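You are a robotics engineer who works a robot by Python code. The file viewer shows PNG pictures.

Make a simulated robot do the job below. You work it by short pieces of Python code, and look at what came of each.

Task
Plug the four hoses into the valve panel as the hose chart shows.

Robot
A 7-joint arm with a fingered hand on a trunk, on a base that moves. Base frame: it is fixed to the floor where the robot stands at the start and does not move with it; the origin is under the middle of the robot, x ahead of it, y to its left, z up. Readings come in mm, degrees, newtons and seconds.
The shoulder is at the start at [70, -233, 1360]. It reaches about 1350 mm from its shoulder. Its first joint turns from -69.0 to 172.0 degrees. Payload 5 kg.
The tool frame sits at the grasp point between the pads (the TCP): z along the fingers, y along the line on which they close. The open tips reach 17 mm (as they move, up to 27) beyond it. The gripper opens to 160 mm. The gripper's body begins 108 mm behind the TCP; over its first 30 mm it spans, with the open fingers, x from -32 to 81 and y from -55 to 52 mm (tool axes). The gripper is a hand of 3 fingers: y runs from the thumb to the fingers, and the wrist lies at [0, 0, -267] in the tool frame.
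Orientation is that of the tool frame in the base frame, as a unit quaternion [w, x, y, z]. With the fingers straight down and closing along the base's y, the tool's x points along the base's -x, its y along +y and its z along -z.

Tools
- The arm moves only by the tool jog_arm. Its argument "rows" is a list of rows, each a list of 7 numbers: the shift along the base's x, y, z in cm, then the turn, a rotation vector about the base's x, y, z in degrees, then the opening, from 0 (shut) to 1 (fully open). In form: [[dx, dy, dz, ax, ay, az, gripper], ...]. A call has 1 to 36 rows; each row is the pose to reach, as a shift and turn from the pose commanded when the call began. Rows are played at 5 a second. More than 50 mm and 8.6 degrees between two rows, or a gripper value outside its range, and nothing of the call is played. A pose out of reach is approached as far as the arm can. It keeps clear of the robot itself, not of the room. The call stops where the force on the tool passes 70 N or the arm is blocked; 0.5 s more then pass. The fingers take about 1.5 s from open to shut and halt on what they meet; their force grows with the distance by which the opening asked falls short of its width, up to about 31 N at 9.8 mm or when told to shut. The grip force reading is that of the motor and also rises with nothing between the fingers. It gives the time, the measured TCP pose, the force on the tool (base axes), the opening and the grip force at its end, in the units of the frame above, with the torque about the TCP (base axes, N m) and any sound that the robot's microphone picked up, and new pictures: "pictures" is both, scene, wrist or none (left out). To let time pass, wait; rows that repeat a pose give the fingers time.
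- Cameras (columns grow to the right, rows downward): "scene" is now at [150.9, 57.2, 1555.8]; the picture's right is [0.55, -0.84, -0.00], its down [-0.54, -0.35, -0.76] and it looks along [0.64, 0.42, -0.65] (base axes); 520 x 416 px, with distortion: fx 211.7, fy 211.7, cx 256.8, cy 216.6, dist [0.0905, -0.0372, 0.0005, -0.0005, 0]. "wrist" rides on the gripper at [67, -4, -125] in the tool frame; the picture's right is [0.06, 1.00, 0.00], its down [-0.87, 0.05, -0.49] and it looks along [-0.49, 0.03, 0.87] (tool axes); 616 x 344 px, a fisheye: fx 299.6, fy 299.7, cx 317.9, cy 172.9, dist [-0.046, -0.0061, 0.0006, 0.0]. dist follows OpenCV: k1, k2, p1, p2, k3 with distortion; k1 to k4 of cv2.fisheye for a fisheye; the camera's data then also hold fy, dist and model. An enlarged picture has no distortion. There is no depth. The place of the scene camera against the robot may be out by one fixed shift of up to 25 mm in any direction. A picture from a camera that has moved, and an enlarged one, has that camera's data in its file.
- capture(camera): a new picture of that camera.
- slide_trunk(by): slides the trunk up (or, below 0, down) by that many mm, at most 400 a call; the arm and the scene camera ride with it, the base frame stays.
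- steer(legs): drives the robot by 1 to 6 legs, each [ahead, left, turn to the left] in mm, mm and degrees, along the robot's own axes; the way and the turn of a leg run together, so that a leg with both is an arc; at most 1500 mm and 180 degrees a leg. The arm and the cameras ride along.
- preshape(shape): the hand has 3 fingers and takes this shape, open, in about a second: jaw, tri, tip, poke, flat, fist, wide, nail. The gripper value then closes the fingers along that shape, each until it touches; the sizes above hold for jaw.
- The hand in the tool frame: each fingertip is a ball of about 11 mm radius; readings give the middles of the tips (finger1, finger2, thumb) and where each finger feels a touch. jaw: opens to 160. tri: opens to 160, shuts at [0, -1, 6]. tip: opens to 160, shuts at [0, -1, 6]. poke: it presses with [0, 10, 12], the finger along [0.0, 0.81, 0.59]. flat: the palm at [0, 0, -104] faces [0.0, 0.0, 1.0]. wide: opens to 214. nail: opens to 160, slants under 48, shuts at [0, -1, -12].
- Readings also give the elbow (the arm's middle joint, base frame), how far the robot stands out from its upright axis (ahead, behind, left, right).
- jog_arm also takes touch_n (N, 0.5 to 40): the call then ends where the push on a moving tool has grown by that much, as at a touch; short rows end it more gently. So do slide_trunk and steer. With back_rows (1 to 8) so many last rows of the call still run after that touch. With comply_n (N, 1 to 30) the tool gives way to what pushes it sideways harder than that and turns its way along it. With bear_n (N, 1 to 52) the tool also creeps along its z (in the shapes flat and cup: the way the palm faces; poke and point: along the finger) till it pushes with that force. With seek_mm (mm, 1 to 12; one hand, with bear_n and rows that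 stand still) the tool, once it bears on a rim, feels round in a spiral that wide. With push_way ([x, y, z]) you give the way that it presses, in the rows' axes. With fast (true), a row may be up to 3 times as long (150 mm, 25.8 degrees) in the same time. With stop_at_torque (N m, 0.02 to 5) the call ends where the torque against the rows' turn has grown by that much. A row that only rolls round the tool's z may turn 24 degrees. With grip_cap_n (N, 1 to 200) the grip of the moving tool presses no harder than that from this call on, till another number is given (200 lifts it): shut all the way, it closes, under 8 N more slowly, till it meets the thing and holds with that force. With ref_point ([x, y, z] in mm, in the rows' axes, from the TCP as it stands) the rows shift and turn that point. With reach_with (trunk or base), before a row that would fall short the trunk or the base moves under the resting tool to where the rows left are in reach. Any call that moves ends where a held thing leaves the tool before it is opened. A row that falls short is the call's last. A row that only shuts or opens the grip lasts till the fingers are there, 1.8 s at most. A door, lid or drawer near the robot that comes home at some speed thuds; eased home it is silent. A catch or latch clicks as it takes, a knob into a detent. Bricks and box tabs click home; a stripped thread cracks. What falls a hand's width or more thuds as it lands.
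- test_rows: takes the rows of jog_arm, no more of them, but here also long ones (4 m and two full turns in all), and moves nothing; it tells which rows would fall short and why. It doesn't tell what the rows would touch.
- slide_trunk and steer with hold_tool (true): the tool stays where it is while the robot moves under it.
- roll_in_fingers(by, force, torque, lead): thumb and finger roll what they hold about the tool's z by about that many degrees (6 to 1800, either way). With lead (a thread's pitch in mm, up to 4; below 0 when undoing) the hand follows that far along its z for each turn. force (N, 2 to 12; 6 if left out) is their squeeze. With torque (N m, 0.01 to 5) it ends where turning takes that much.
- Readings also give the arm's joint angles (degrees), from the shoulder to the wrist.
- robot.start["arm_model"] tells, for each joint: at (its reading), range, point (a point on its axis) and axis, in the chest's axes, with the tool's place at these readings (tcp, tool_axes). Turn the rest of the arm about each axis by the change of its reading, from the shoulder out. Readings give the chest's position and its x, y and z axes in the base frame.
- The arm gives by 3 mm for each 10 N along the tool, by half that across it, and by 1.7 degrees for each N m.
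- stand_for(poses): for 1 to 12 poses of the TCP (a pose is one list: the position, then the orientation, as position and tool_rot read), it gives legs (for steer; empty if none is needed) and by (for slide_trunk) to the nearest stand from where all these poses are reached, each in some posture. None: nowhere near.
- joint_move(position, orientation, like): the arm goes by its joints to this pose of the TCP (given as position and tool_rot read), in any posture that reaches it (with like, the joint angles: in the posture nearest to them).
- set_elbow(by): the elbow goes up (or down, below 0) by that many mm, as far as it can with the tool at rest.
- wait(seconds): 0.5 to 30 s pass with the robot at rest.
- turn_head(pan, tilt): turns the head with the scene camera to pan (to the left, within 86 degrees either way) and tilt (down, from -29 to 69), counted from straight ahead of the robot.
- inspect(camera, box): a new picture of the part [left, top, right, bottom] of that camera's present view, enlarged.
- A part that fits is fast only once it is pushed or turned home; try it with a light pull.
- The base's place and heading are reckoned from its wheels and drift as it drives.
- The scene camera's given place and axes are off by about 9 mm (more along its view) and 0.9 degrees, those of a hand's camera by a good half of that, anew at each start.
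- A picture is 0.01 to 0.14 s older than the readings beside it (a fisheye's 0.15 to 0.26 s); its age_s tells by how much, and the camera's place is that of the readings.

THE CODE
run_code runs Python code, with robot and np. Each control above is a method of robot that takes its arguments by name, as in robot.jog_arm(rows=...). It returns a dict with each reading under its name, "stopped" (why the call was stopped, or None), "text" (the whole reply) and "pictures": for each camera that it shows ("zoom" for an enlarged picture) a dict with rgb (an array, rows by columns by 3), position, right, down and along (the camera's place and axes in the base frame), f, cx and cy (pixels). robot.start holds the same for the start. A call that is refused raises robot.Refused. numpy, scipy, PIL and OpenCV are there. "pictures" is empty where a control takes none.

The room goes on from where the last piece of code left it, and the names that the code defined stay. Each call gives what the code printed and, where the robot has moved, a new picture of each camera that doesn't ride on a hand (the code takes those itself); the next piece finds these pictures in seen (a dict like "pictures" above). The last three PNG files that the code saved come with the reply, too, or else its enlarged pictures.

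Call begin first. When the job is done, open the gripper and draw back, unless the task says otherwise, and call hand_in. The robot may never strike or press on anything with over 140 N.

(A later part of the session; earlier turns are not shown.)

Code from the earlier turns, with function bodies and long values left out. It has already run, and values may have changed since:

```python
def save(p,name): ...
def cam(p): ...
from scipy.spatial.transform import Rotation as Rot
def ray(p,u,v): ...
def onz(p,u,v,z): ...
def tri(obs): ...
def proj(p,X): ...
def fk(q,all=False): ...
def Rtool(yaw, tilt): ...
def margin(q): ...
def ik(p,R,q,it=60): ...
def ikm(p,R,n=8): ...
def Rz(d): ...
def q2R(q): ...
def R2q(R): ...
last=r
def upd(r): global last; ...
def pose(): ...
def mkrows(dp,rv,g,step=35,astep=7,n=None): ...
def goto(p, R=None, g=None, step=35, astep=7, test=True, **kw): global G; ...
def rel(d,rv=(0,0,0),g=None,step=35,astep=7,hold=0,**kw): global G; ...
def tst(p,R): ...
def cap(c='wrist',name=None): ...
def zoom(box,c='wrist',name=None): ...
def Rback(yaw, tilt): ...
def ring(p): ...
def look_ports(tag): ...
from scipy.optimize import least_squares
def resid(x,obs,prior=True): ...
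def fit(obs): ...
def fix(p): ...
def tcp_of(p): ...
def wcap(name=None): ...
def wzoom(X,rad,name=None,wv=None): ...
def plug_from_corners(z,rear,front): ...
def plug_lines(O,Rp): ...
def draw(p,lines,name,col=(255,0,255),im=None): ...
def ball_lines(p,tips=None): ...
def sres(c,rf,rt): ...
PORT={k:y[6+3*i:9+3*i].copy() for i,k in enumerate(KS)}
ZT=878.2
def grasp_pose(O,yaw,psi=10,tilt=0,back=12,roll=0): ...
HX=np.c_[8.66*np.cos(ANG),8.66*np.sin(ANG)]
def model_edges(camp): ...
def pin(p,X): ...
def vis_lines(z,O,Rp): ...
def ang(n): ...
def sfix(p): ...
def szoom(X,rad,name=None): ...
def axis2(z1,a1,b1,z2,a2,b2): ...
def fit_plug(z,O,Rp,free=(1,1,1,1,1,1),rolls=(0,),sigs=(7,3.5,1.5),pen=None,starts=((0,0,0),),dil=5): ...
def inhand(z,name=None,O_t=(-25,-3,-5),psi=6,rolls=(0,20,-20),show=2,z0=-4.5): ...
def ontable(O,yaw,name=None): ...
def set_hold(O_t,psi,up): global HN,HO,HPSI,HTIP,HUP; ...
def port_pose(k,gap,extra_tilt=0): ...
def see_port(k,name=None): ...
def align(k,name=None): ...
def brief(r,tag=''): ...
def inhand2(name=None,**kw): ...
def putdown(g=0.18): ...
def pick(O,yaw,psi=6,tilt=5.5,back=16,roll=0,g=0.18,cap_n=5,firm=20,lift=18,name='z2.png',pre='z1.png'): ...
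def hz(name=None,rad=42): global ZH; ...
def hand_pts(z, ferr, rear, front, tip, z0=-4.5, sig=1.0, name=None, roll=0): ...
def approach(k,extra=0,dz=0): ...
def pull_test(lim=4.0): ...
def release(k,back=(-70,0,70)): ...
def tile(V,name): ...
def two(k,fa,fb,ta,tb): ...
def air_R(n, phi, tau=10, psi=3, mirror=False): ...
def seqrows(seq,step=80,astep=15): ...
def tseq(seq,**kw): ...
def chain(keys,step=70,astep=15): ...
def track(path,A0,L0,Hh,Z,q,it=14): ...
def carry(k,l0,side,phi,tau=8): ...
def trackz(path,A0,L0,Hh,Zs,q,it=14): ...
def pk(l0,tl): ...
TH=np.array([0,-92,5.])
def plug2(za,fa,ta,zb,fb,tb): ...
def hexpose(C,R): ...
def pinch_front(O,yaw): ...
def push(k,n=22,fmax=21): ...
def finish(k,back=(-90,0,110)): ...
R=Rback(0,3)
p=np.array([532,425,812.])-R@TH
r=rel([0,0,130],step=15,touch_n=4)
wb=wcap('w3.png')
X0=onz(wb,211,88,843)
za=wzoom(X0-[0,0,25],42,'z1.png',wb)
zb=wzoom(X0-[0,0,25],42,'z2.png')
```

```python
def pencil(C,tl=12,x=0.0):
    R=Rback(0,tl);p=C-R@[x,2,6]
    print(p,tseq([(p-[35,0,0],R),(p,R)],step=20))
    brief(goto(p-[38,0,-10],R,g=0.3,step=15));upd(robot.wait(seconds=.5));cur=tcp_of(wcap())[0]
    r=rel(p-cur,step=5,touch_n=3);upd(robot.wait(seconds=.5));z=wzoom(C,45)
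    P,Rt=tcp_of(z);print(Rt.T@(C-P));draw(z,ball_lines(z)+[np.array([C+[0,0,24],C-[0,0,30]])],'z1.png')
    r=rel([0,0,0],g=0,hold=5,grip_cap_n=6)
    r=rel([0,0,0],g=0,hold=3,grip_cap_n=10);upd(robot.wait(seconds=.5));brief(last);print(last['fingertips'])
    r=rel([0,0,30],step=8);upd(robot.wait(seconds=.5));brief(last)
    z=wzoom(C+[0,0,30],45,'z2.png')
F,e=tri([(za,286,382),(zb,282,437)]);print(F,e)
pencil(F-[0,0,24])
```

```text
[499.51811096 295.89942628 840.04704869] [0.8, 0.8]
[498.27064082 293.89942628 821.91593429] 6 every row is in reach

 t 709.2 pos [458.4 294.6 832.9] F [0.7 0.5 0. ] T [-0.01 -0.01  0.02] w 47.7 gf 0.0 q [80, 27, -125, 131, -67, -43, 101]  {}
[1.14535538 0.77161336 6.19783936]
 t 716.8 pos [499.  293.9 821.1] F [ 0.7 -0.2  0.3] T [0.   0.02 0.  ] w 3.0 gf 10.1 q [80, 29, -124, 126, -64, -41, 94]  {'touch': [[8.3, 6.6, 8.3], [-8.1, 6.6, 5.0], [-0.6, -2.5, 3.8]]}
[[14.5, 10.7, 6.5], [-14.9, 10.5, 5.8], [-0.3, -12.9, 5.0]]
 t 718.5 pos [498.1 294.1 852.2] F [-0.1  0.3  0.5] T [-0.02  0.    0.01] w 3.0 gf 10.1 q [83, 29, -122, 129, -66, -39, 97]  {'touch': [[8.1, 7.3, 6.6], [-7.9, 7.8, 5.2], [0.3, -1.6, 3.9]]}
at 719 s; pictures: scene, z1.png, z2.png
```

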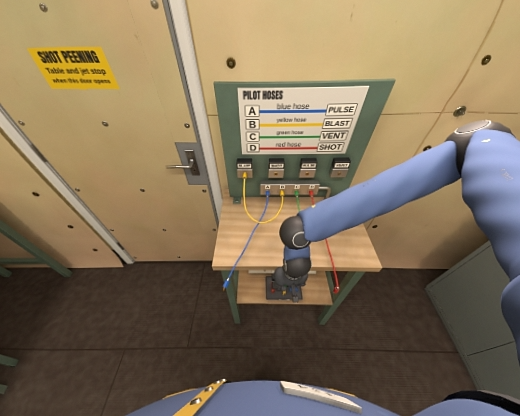

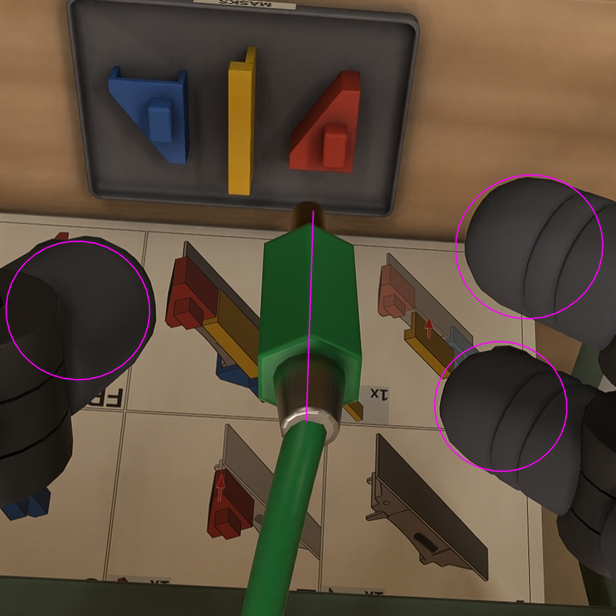

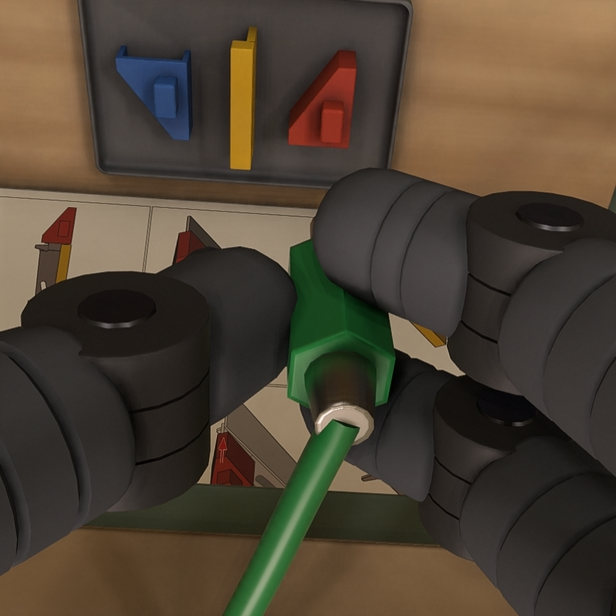

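```python
robot.turn_head(pan=-25,tilt=52)
seq=[hexpose([505,280,960],Rback(0,5)),hexpose([530,200,1070],Rtool(190,10)),hexpose([590,30,1060],Rtool(225,22)),hexpose([730,-110,1010],Rtool(270,28)),hexpose([640,-25,960],Rtool(255,35)),hexpose([632,-20,925],Rtool(255,38))]
print(tseq(seq,step=60))
for i,(p_,R_) in enumerate(seq):
    r=goto(p_,R_,step=15,astep=4);brief(r);assert not r['stopped']
    if i==3: robot.wait(seconds=4);cap('scene','a.png')
upd(robot.wait(seconds=.5));wa=wcap('w1.png');zs=szoom([680,60,900],200,'z3.png')
```

```text
16 every row is in reach

 t 721.9 pos [506.2 275.7 965.6] F [ 0.6 -0.   0.1] T [ 0.02 -0.02  0.03] w 3.0 gf 9.7 q [94, 33, -117, 135, -70, -20, 98]  {'touch': [[8.2, 7.1, 7.1], [-8.6, 6.9, 5.0], [-0.4, -2.2, 5.2]]}
 t 724.8 pos [ 531.2  195.  1075.8] F [-0.9 -0.9  0.2] T [0.   0.01 0.03] w 3.0 gf 10.2 q [108, 42, -118, 130, -73, 10, 75]  {'touch': [[7.8, 7.2, 6.5], [-7.5, 7.0, 5.7], [0.3, -2.1, 4.5]]}
 t 727.9 pos [ 594.3   29.8 1066. ] F [ 0.1 -0.2 -0.4] T [ 0.01 -0.    0.03] w 3.0 gf 10.1 q [115, 42, -133, 116, -79, 14, 21]  {'touch': [[7.4, 6.8, 6.6], [-8.1, 6.7, 5.0], [-0.1, -2.1, 3.9]]}
 t 731.3 pos [ 735.1 -107.4 1013.2] F [ 0.5 -0.   0.1] T [0.   0.   0.03] w 2.9 gf 10.0 q [112, 40, -141, 102, -75, -7, -33]  {'touch': [[8.2, 6.0, 6.6], [-8.3, 6.9, 5.5], [-0.4, -2.0, 4.9]]}
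 t 738.1 pos [644.5 -20.4 966.4] F [-0.8 -0.6 -0.3] T [ 0.01 -0.    0.02] w 2.9 gf 10.3 q [106, 30, -142, 108, -80, -1, -3]  {'touch': [[8.1, 6.5, 5.9], [-7.8, 7.0, 5.2], [-0.6, -2.0, 5.3]]}
 t 739.2 pos [636.8 -17.5 929.9] F [-1.1  0.2 -0.1] T [-0.04  0.03 -0.01] w 2.9 gf 10.3 q [101, 27, -143, 105, -80, -3, -1]  {'touch': [[8.1, 6.8, 5.1], [-9.1, 8.2, 4.7], [-0.7, -2.6, 5.3]]}
at 740 s; pictures: scene, a.png, w1.png, z3.png
```

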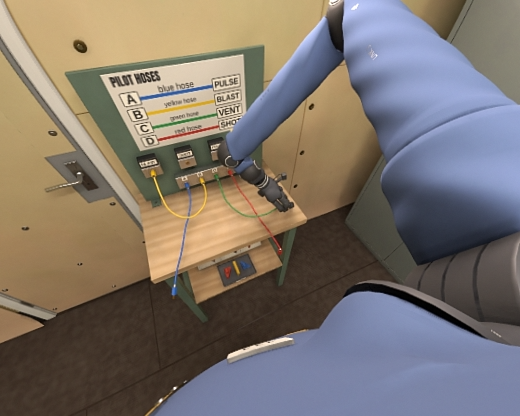

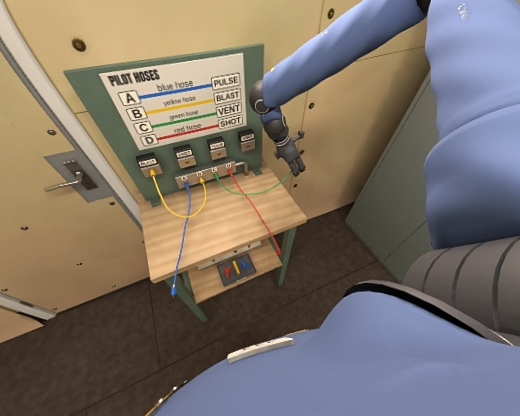

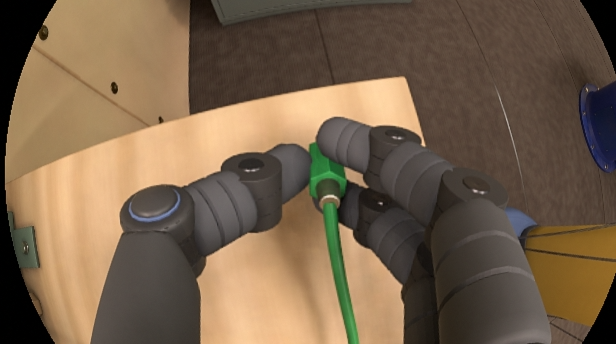

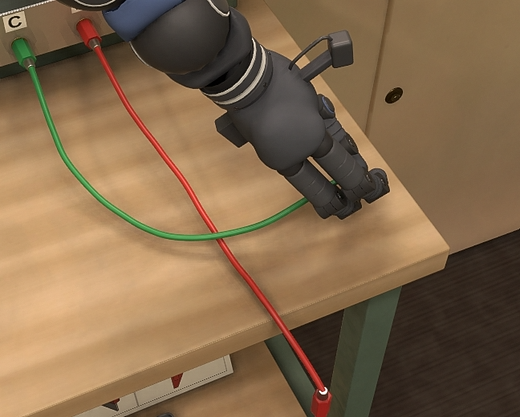

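```python
r=rel([4,4,-10]);r=rel([0,0,-26],step=1.5,touch_n=2);brief(r)
r=rel([0,0,0],g=0.08,hold=3);z=hz('z1.png',60)
r=rel([0,0,0],g=0.16,hold=3);brief(r);upd(robot.wait(seconds=1));wa=wcap('w1.png');zs=szoom([630,0,890],110,'z3.png')
```

```text
t 743.7 pos [640.5 -15.1 907.4] F [ 0.6 -0.4 -0.5] T [ 0.02 -0.    0.03] w 2.7 gf 10.0 q [99, 26, -142, 103, -79, -3, -1] STOP:stopped in row 11: the force on the tool changed by as much  {'touch': [[7.8, 7.1, 5.7], [-7.7, 7.3, 5.1], [-0.3, -1.7, 4.8]]}
 t 746.9 pos [640.8 -14.4 907.6] F [-1.  -0.8  0. ] T [-0.01 -0.02 -0.02] w 27.7 gf 0.1 q [99, 26, -142, 103, -79, -3, -1]  {'touch': [None, [-16.6, 20.7, 13.8], None]}
at 748 s; pictures: scene, z1.png, w1.png, z3.png
```

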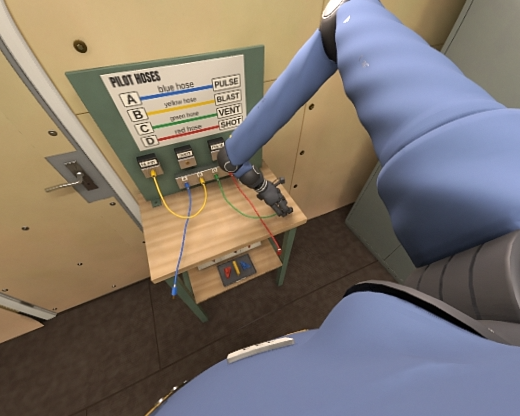

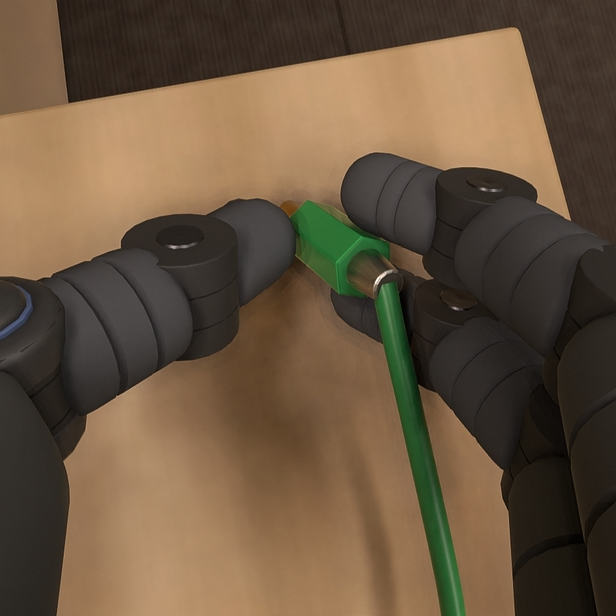

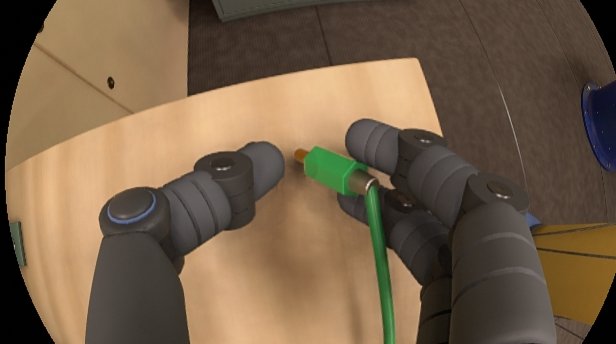

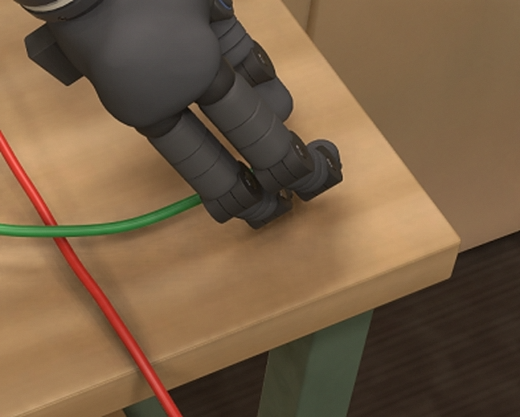

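```python
rel([0,0,1.5])
r=rel([-18,4,0],g=0.3,step=2,touch_n=3);upd(robot.wait(seconds=.5));wa=wcap('w1.png')
r=rel([-25,5,0],g=0.5,step=2.5,touch_n=3);brief(r);upd(robot.wait(seconds=1));wa=wcap('w2.png')
```

```text
t 754.2 pos [597.7  -5.5 909.7] F [-0.4  0.4  0.5] T [ 0.03 -0.02 -0.02] w 80.0 gf 0.1 q [99, 27, -142, 109, -80, -5, 4]  {}
at 755 s; pictures: scene, w1.png, w2.png
```

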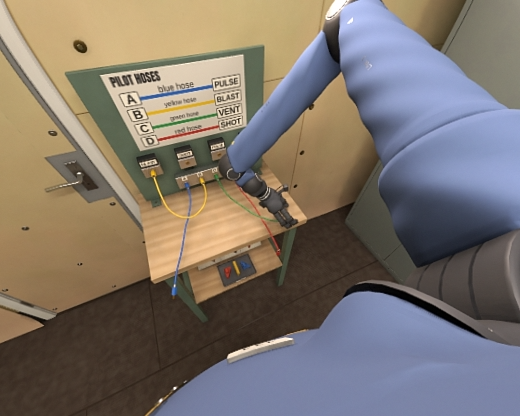

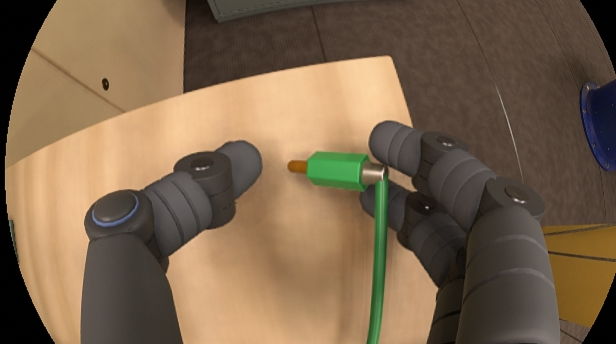

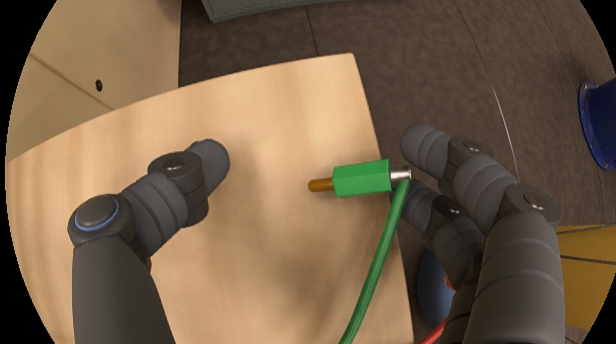

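```python
z=wzoom([575,-8,886],50,'z1.png')
r=rel([-5,0,0],step=1.5);upd(robot.wait(seconds=1));z=wzoom([575,-8,886],50,'z2.png')
r=rel([-3,5,60],step=5,touch_n=3);upd(robot.wait(seconds=2));wa=wcap('w2.png')
```

```text
at 763 s; pictures: scene, z1.png, z2.png, w2.png
```

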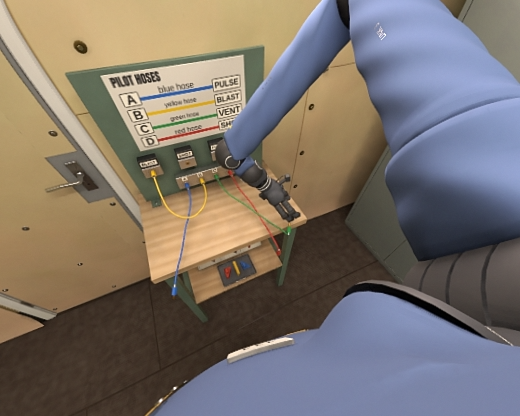

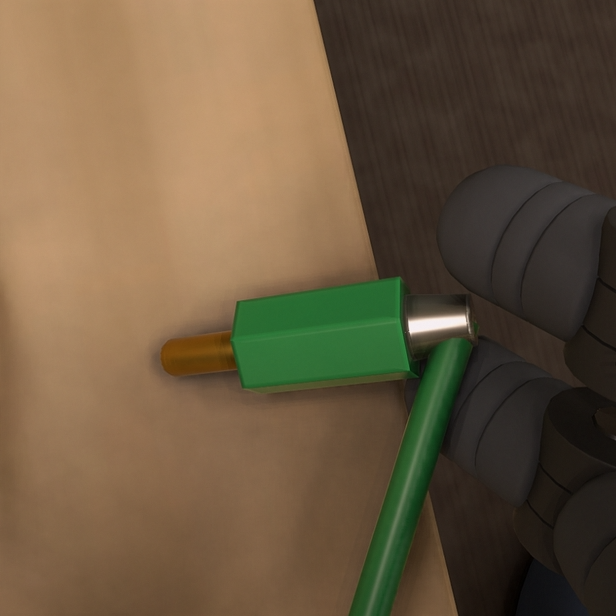

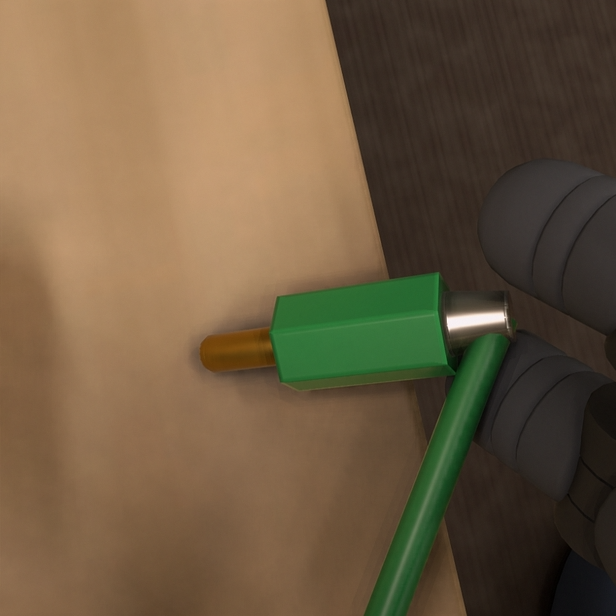

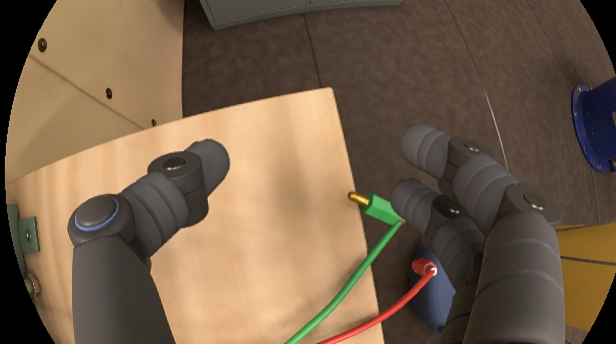

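```python
def Rpen(side,down=0,dyaw=0,roll=0):
    # fingers toward the panel; side=-1: camera on the right (hose leaves to the left), +1: camera on the left
    z=np.array([1.,0,0]);x=np.array([0,float(side),0]);R=np.c_[x,np.cross(z,x),z]
    return Rz(dyaw)@Rot.from_euler('y',down,degrees=True).as_matrix()@Rot.from_euler('x',roll,degrees=True).as_matrix()@R
brief(goto([560,60,1040],Rtool(215,10),step=20,astep=5))
for k,side,l0 in(('VENT',-1,216),('SHOT',1,146)):
  for ro in(0,-25*side*-1):
    seq=[hexpose([530,l0,1070],Rback(0,0)),hexpose([600,l0+side*210,1070],Rtool(180-side*60,10)),hexpose([720,l0+side*250,1080],Rpen(side,55)),hexpose(PORT[k]-[90,0,0],Rpen(side,0,0,ro)),hexpose(PORT[k]-[18,0,0],Rpen(side,0,0,ro))]
    print(k,ro,tseq(seq,step=70,astep=15))
wa=wcap('w1.png')
```

```text
t 766.4 pos [ 559.3   59.2 1041.2] F [-0.1 -0.1  0. ] T [-0.03 -0.   -0.02] w 80.1 gf 0.0 q [115, 48, -134, 125, -69, 6, 35]  {}
VENT 0 18 every row is in reach

VENT -25 19 every row is in reach

SHOT 0 18 would fall short: row 11, 12, 13, 14, 15, 17, 18 (row 11: joint 5, 7 at its end (1 is at the shoulder); short by 10.0 mm and 5.0 degrees; another posture of the arm reaches the last pose; with reach_with the robot looks for a place from which the rows are in reach)

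SHOT 25 19 would fall short: row 11, 12, 13, 14, 15, 16, 17, 18, 19 (row 11: joint 5, 7 at its end (1 is at the shoulder); short by 10.0 mm and 5.0 degrees; another posture of the arm reaches the last pose; with reach_with the robot looks for a place from which the rows are in reach)
at 766 s; pictures: scene, w1.png
```

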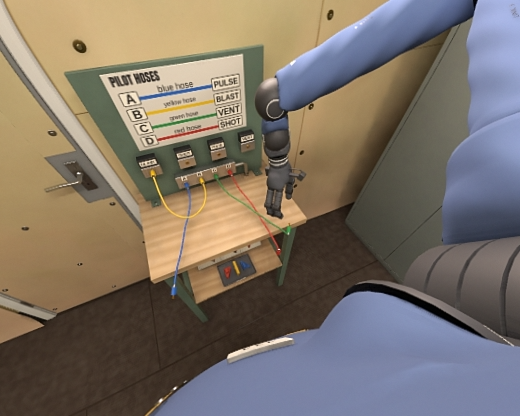

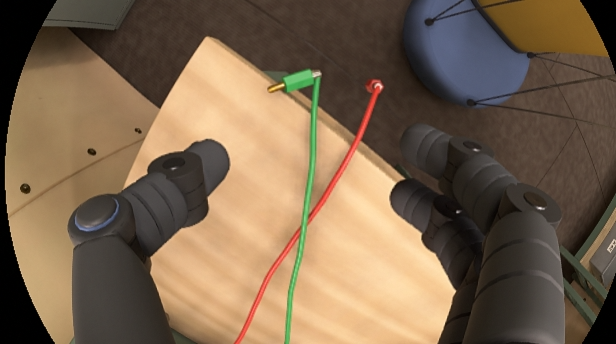

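```python
X0=onz(wa,300,78,870);za=wzoom(X0,45,'z1.png',wa)
brief(goto([490,10,960],Rback(0,8),g=0.0,step=20,astep=5));upd(robot.wait(seconds=.5))
wb=wcap('w1.png');zb=wzoom(X0,50,'z2.png',wb)
```

```text
t 769.2 pos [489.5   9.8 959.9] F [-0.2 -0.4  0.5] T [0.   0.01 0.  ] w 0.1 gf 0.0 q [98, 72, -124, 136, -65, -24, 59]  {}
at 770 s; pictures: scene, z1.png, w1.png, z2.png
```

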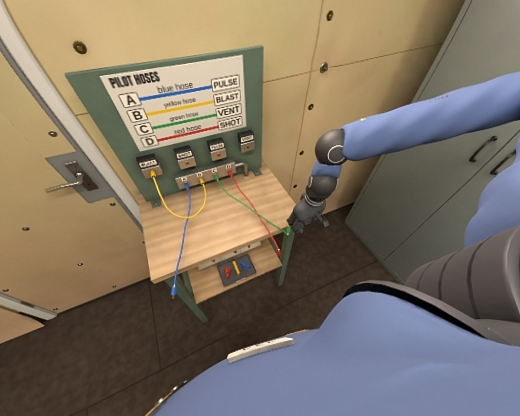

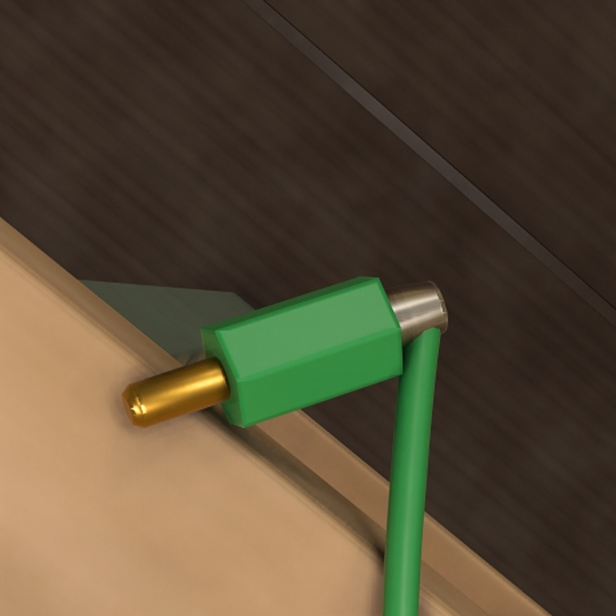

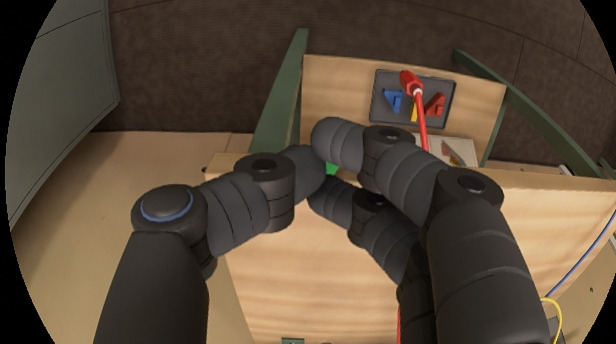

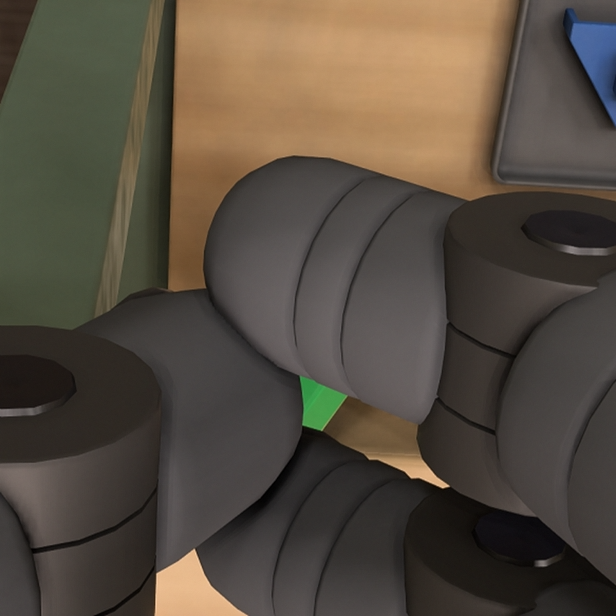

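```python
rel([0,0,0],g=1.0,hold=4);upd(robot.wait(seconds=.5))
wb=wcap('w1.png');zb=wzoom(X0,50,'z2.png',wb)
```

```text
at 775 s; pictures: scene, w1.png, z2.png
```

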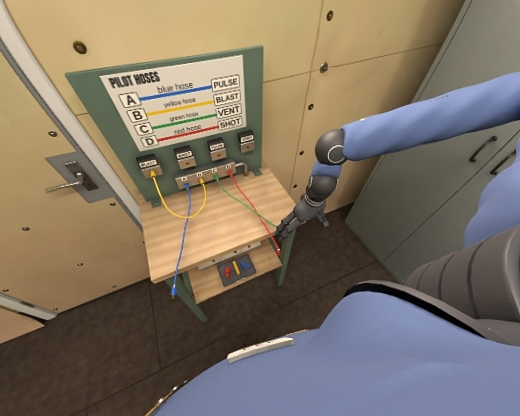

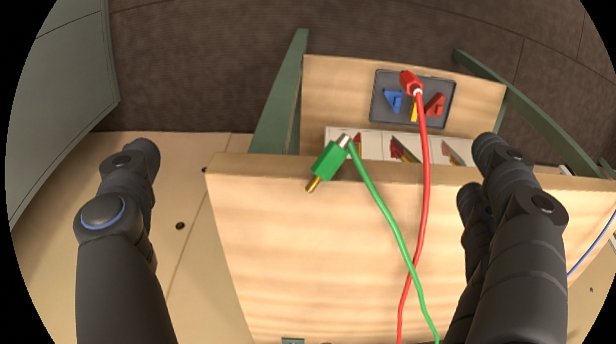

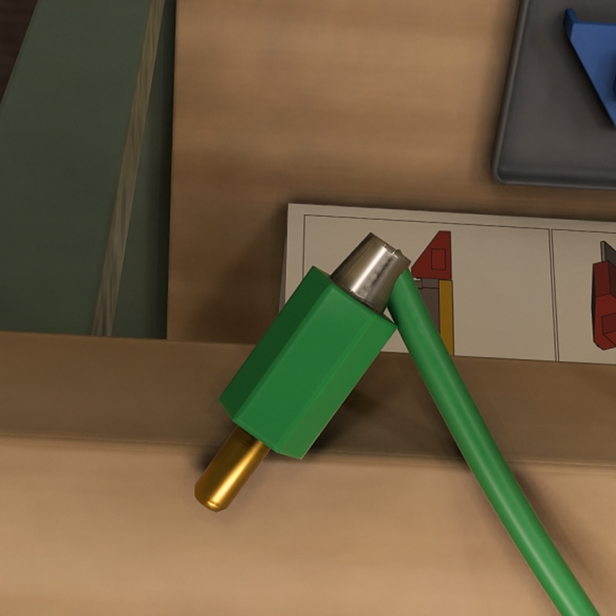

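```python
C,n=plug2(za,(440,305),(133,407),zb,(390,251),(208,500))
R=Rback(0,0);tipX=C+30*n
th=np.array([tipX[0]+1,tipX[1]+24,ZT+15.5]);print(th)
p=th-R@TH
brief(goto(p+[0,0,25],R,step=15));upd(robot.wait(seconds=.5));cur=tcp_of(wcap())[0]
r=rel(p-cur,step=4,touch_n=2.5);brief(r);wa=wcap('w1.png')
r=rel([-18,-42,0],step=3,touch_n=3);brief(r);wa=wcap('w2.png')
r=rel([0,-5,70],step=8,touch_n=3)
brief(goto([470,60,960],Rback(0,8),step=20));upd(robot.wait(seconds=3));wb=wcap('w3.png')
```

```text
[519.5  34.7 873.9] [560.7   7.  889.6] 52.0 [-33.9  17.6] [0.0, 0.0] [0.1, 0.1]
[562.84534526  30.23127463 893.7       ]
 t 777.3 pos [564.2 123.1 923.2] F [0.5 0.7 0. ] T [-0.01 -0.01 -0.01] w 159.7 gf 0.1 q [92, 51, -120, 124, -66, -14, 70]  {}
 t 779.6 pos [563.7 121.3 899.2] F [-0.4  0.4 -0.3] T [-0.01 -0.02  0.02] w 159.7 gf 0.0 q [90, 51, -120, 123, -64, -16, 68]  {}
 t 783.7 pos [545.2  77.9 899. ] F [-0.8 -0.3  0.4] T [ 0.01 -0.01  0.03] w 159.7 gf 0.0 q [90, 56, -121, 124, -64, -17, 64]  {}
 t 788.5 pos [470.6  59.7 961.5] F [-0.2  0.2  0. ] T [ 0.01 -0.01  0.01] w 159.7 gf 0.0 q [95, 66, -122, 140, -68, -27, 69]  {}
at 791 s; pictures: scene, w1.png, w2.png, w3.png
```

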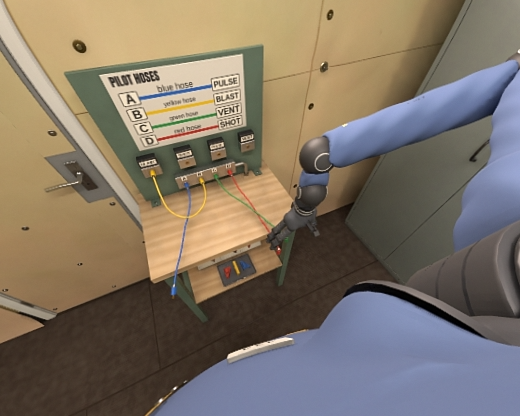

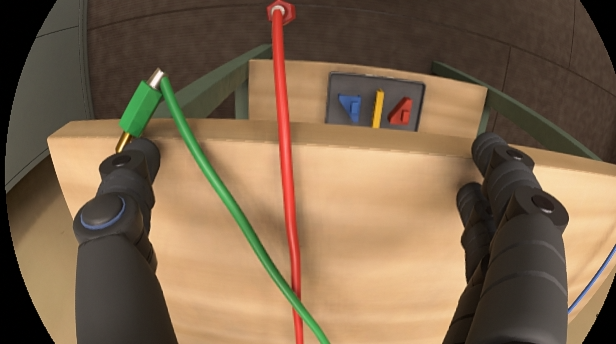

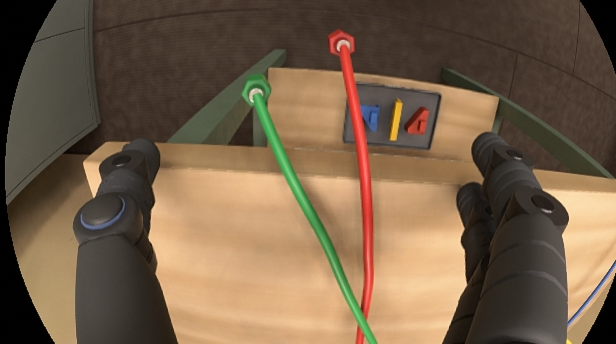

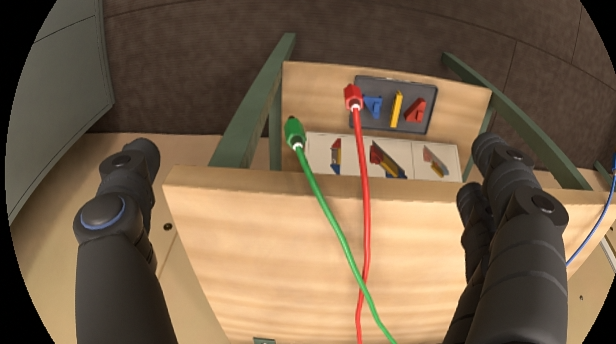

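```python
X0=onz(wb,298,145,856);print(X0)
za=wzoom(X0-[0,0,25],42,'z1.png',wb)
brief(goto([500,-25,915],Rback(15,5),g=0.6,step=20));upd(robot.wait(seconds=1))
zb=wzoom(X0-[0,0,25],42,'z2.png')
```

```text
[519.81493085  47.63611897 856.        ]
 t 793.1 pos [500.9 -26.  913.7] F [ 1.1 -1.   0.6] T [-0.02 -0.02  0.02] w 98.8 gf 1.5 q [90, 74, -120, 128, -61, -21, 34]  {}
at 794 s; pictures: scene, z1.png, z2.png
```

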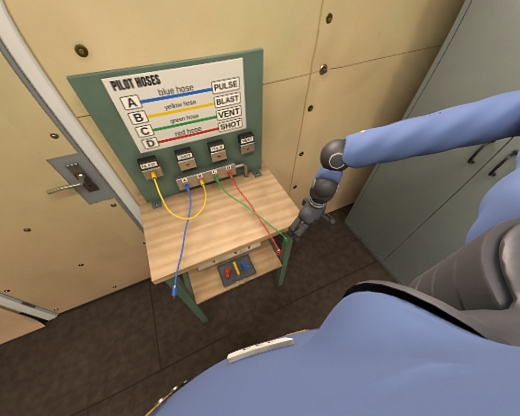

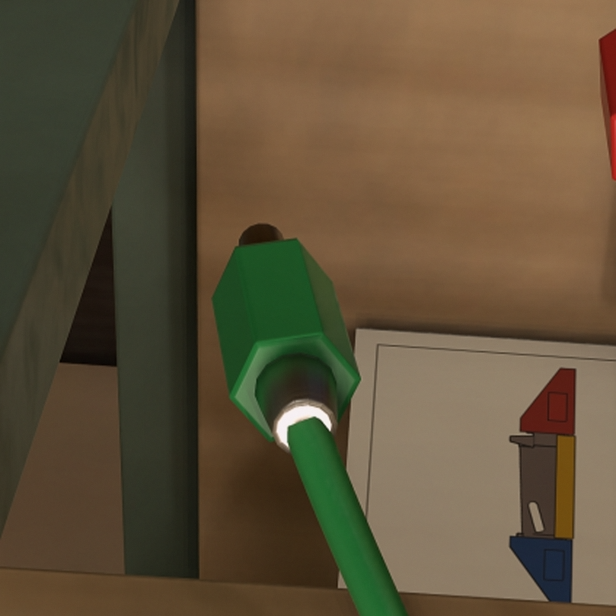

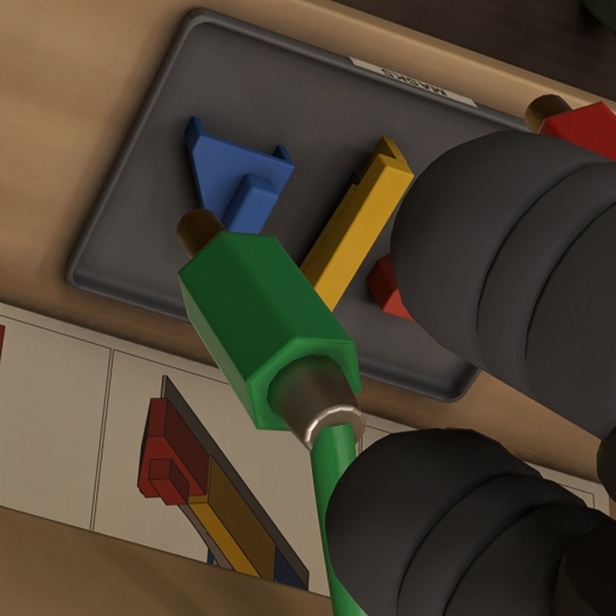

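```python
C,n=plug2(za,(305,427),(262,243),zb,(336,434),(200,233))
def pencil2(C,yaw=0,tl=8,s=5.5,g=0.22,firm=20):
    R=Rback(yaw,tl);Cg=C+[0,0,s];p=Cg-R@[0.5,1.5,6];h=Rz(yaw)[:,0]
    print(p,tseq([(p-40*h+[0,0,60],R),(p-40*h,R),(p,R)],step=30))
    goto(p-42*h+[0,0,60],R,g=g,step=15);brief(goto(p-42*h+[0,0,5],R,step=12,touch_n=3));upd(robot.wait(seconds=.5));cur=tcp_of(wcap())[0]
    r=rel(p-cur,step=4,touch_n=3);brief(r);upd(robot.wait(seconds=1));z=wzoom(C,42)
    P,Rt=tcp_of(z);print(Rt.T@(Cg-P));draw(z,ball_lines(z)+[np.array([C+[0,0,24],C-[0,0,30]])],'z1.png');return z
z0_=pencil2(C,yaw=12)
```

```text
[519.4  48.1 860.8] [520.   38.4 809. ] 52.7 [-86.5 -79.4] [0.4, 0.4] [0.6, 0.6]
[519.64597334  42.208133   848.89277199] 7 every row is in reach

 t 798.1 pos [479.4  31.  853.3] F [ 0.3 -0.2  0.5] T [ 0.02 -0.01  0.01] w 34.3 gf 0.1 q [84, 68, -123, 130, -53, -31, 40]  {}
 t 801.2 pos [519.2  43.2 851.1] F [-0.1  0.2 -0.2] T [ 0.   -0.03  0.  ] w 34.1 gf 0.1 q [84, 64, -121, 126, -54, -29, 42]  {}
[0.82209593 0.18148387 7.04042168]
at 803 s; pictures: scene, z1.png
```

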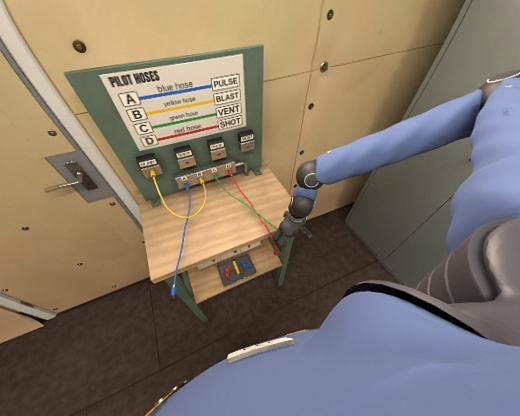

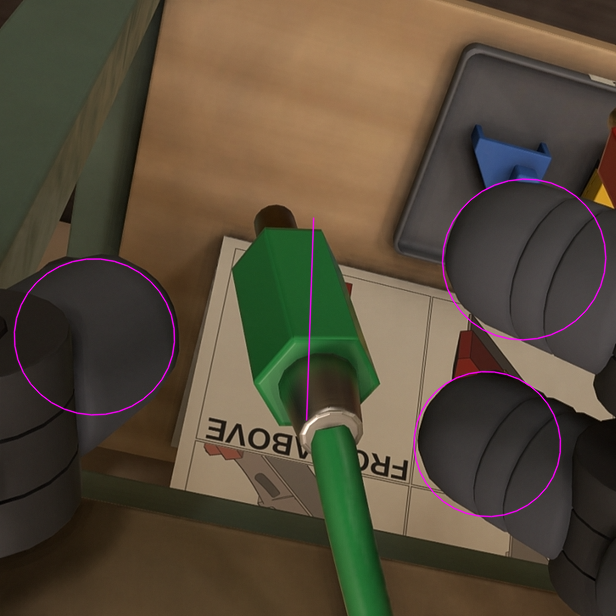

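```python
def hzp(name=None,rad=36):
    wv=wcap();P,Rt=tcp_of(wv);return wzoom(P+Rt@[0,3,10],rad,name,wv)
r=rel([0,0,0],g=0,hold=5,grip_cap_n=6);brief(r);z=hzp('z1.png')
r=rel([0,0,0],g=0,hold=3,grip_cap_n=12);upd(robot.wait(seconds=.5));brief(last);print(last['fingertips'])
r=rel([0,0,0],g=0,hold=3,grip_cap_n=20);upd(robot.wait(seconds=1));brief(last);print(last['fingertips']);z=hzp('z2.png')
r=rel([0,0,90],step=8);upd(robot.wait(seconds=.5));brief(last);z=hzp('z3.png')
```

```text
t 806.1 pos [518.9  42.8 851.1] F [-0.5  0.1  0.8] T [-0.02  0.02  0.01] w 2.4 gf 5.4 q [84, 64, -121, 126, -54, -29, 42]  {'touch': [[7.9, 7.4, 5.2], [-7.8, 7.5, 5.1], [1.0, -2.7, 6.1]]}
 t 807.6 pos [518.9  42.8 851.1] F [-0.4  0.4 -0.2] T [-0.04 -0.02  0.03] w 1.6 gf 11.7 q [84, 64, -121, 126, -54, -29, 42]  {'touch': [[7.7, 6.0, 5.7], [-8.2, 6.4, 4.6], [0.4, -2.1, 6.1]]}
[[15.0, 9.7, 5.7], [-15.4, 11.2, 6.5], [0.1, -12.0, 4.4]]
 t 809.6 pos [518.9  42.8 851.1] F [0.4 0.6 0.8] T [ 0.01 -0.02 -0.01] w 0.8 gf 14.3 q [84, 64, -121, 126, -54, -29, 42]  {'touch': [[8.0, 5.6, 6.0], [-8.1, 6.7, 4.3], [0.0, -2.4, 5.3]]}
[[15.0, 9.7, 5.7], [-15.4, 11.2, 6.5], [0.1, -12.0, 4.4]]
 t 813.0 pos [521.   42.9 940.8] F [ 0.2 -0.5 -0.9] T [-0.01 -0.03  0.02] w 0.8 gf 14.0 q [94, 67, -120, 133, -64, -23, 49]  {'touch': [[8.3, 6.5, 6.4], [-9.1, 7.2, 6.2], [-0.6, -2.1, 5.4]]}
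at 813 s; pictures: scene, z1.png, z2.png, z3.png
```

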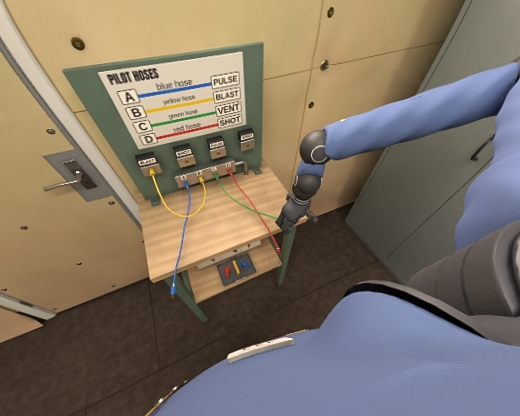

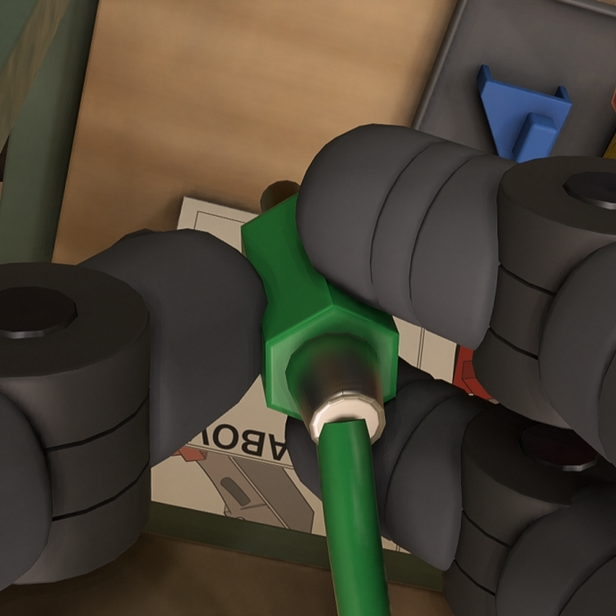

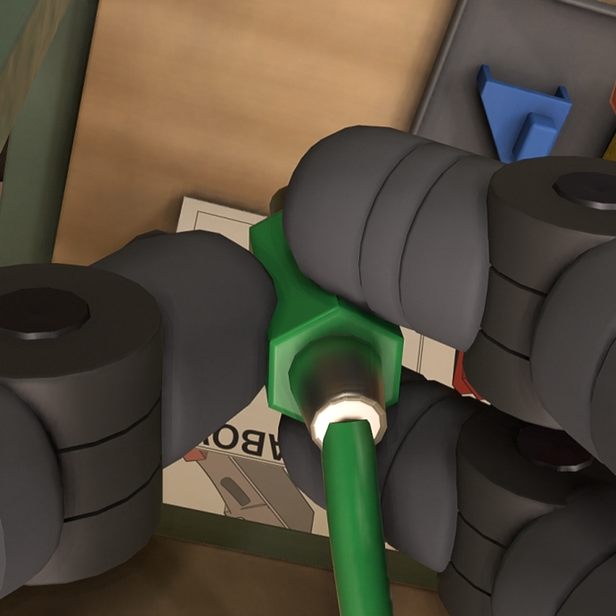

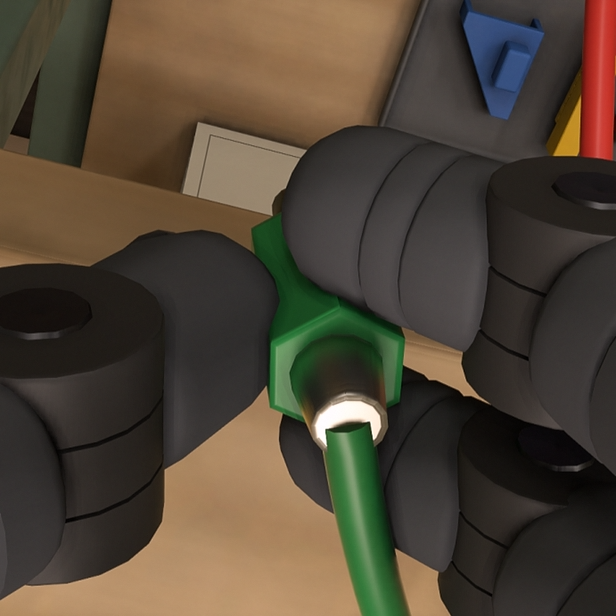

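```python
def pen_fit(z,rear,front,ferr,tip=None,name=None,z0=6):
    # rear/front: {vertex index: pixel}, indices running clockwise in the picture
    P,Rt=tcp_of(z);base=np.c_[[0,0,1.],[0,-1,0],[1,0,0]]
    def mk(v):
        Rp=Rt@Rot.from_rotvec([v[3],v[4],0],degrees=True).as_matrix()@base@Rot.from_euler('x',v[5],degrees=True).as_matrix()
        return P+Rt@v[:3],Rp
    def res(v):
        O,Rp=mk(v);out=[]
        for s,dct in((-28,rear),(0,front)):
            for i,u in dct.items(): out+=list(pin(z,O+Rp@np.r_[s,HX[i%6]*0.985])-u)
        out+=list(pin(z,O+Rp@[-38,0,0])-ferr)
        if tip is not None: out+=list(pin(z,O+Rp@[15,0,0])-tip)
        o=Rt.T@(O-P);n=Rt.T@Rp[:,0];c=o+(z0-o[2])/n[2]*n
        return np.r_[np.array(out)/2,c[0]/0.7]
    best=min((least_squares(res,[2,2,25,0,5,ro]) for ro in range(0,360,60)),key=lambda s:s.cost);v=best.x
    O,Rp=mk(v);n=Rt.T@Rp[:,0]
    print('O',v[:3].round(1),'n',n.round(3),'deg x,y',np.degrees(np.arctan(n[:2]/n[2])).round(1),'tip',(v[:3]+16*n).round(1),'res',best.fun.round(1))
    if name: draw(z,vis_lines(z,O,Rp),name)
    return v[:3],n
Oh,nh=pen_fit(z,{0:(271,341),1:(338,305),2:(404,335),3:(402,398),5:(270,405)},{0:(251,230)},(350,424),name='z1.png')
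_=pen_fit(z0_,{0:(292,337),1:(360,341),2:(380,382),5:(255,382)},{0:(263,229),1:(324,230),5:(233,267)},(331,433),tip=(275,225),name='z2.png')
```

```text
O [ 1.5  3.  23. ] n [ 0.045 -0.116  0.992] deg x,y [ 2.6 -6.6] tip [ 2.2  1.2 38.9] res [ 0.1  0.6  0.3  0.1 -0.3  0.  -1.3  0.1  0.9  0.4  0.3 -0.1  0.  -0.8
  1.1]
O [ 3.5 -3.5 23.8] n [ 0.15  -0.182  0.972] deg x,y [  8.7 -10.6] tip [ 5.9 -6.4 39.4] res [ 1.1  0.5 -1.1 -0.9 -0.7  0.6  0.2  0.1  1.7 -0.2 -1.4  0.5  0.3  1.
  0.1 -0.4 -0.1 -1.   1. ]
at 813 s; pictures: z1.png, z2.png
```

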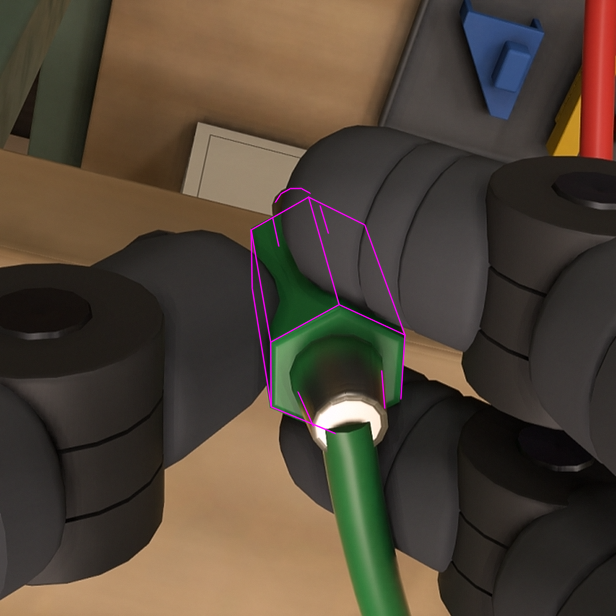

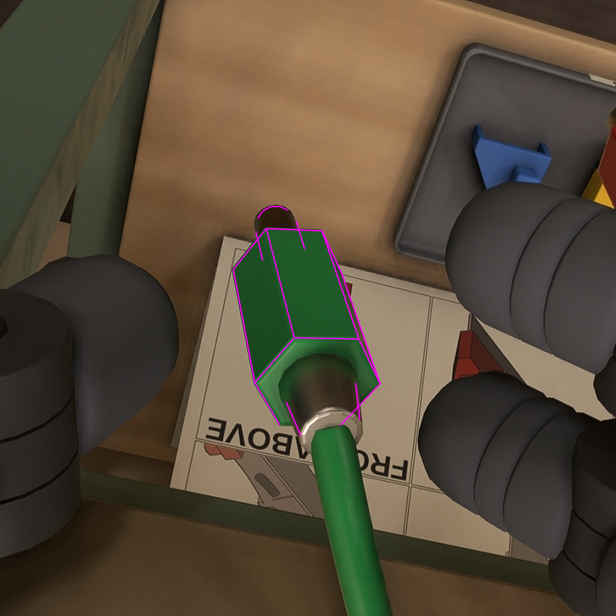

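```python
def set_pen(O,n):
    global HO,HN,HTIP
    HO=np.array(O,float);HN=np.array(n,float);HTIP=HO+16*HN
def pen_pose(k,gap,side,roll):
    R=Rpen(side,0,0,roll);a=R@HN;t=Rz(-0.3)[:,0];ax=np.cross(a,t)
    R=Rot.from_rotvec(ax/np.linalg.norm(ax)*np.arccos(a@t)).as_matrix()@R
    return PORT[k]-[gap,0,0]-R@HTIP,R
set_pen(Oh,nh)
seq=[hexpose([560,20,1040],Rtool(215,8)),hexpose([650,-40,1070],Rtool(255,8)),hexpose([750,-20,1080],Rpen(-1,50,-8,-15)),pen_pose('VENT',70,-1,-35),pen_pose('VENT',-16,-1,-35)]
print(tseq(seq,step=50,astep=12))
robot.turn_head(pan=-22,tilt=45)
for i,(p_,R_) in enumerate(seq[:-1]):
    r=goto(p_,R_,step=12,astep=3);brief(r);assert not r['stopped']
    if i==2: cap('scene','a.png')
upd(robot.wait(seconds=1));wa=wcap('w1.png');z=hzp('z1.png')
```

```text
18 every row is in reach

 t 816.5 pos [ 563.2   17.7 1045.2] F [-0.1  0.2 -0.6] T [-0.02  0.02 -0.04] w 0.8 gf 13.7 q [110, 58, -124, 125, -78, 3, 29]  {'touch': [[8.3, 6.2, 5.9], [-9.0, 6.9, 4.6], [0.1, -1.9, 4.7]]}
 t 819.7 pos [ 653.   -40.8 1076.8] F [-0.4  0.2 -0.7] T [-0.03  0.03 -0.04] w 0.8 gf 13.8 q [114, 57, -125, 115, -79, 2, -20]  {'touch': [[7.7, 6.0, 5.7], [-9.6, 7.3, 4.7], [0.2, -1.7, 4.9]]}
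 t 823.3 pos [ 751.2  -18.6 1085.6] F [-0.   0.4 -0.9] T [ 0.01 -0.   -0.02] w 0.8 gf 13.9 q [107, 68, -122, 125, -52, -39, -50]  {'touch': [[8.5, 5.8, 5.5], [-8.8, 7.5, 4.9], [0.2, -1.9, 5.0]]}
 t 827.4 pos [ 812.8   43.6 1059.5] F [-0.  -0.5 -0.5] T [-0.04  0.01 -0.01] w 0.6 gf 14.4 q [74, 60, -126, 119, 67, -47, -162]  {'touch': [[7.9, 4.5, 5.8], [-8.3, 5.9, 6.3], [-0.7, -1.9, 4.7]]}
at 828 s; pictures: scene, a.png, w1.png, z1.png
```

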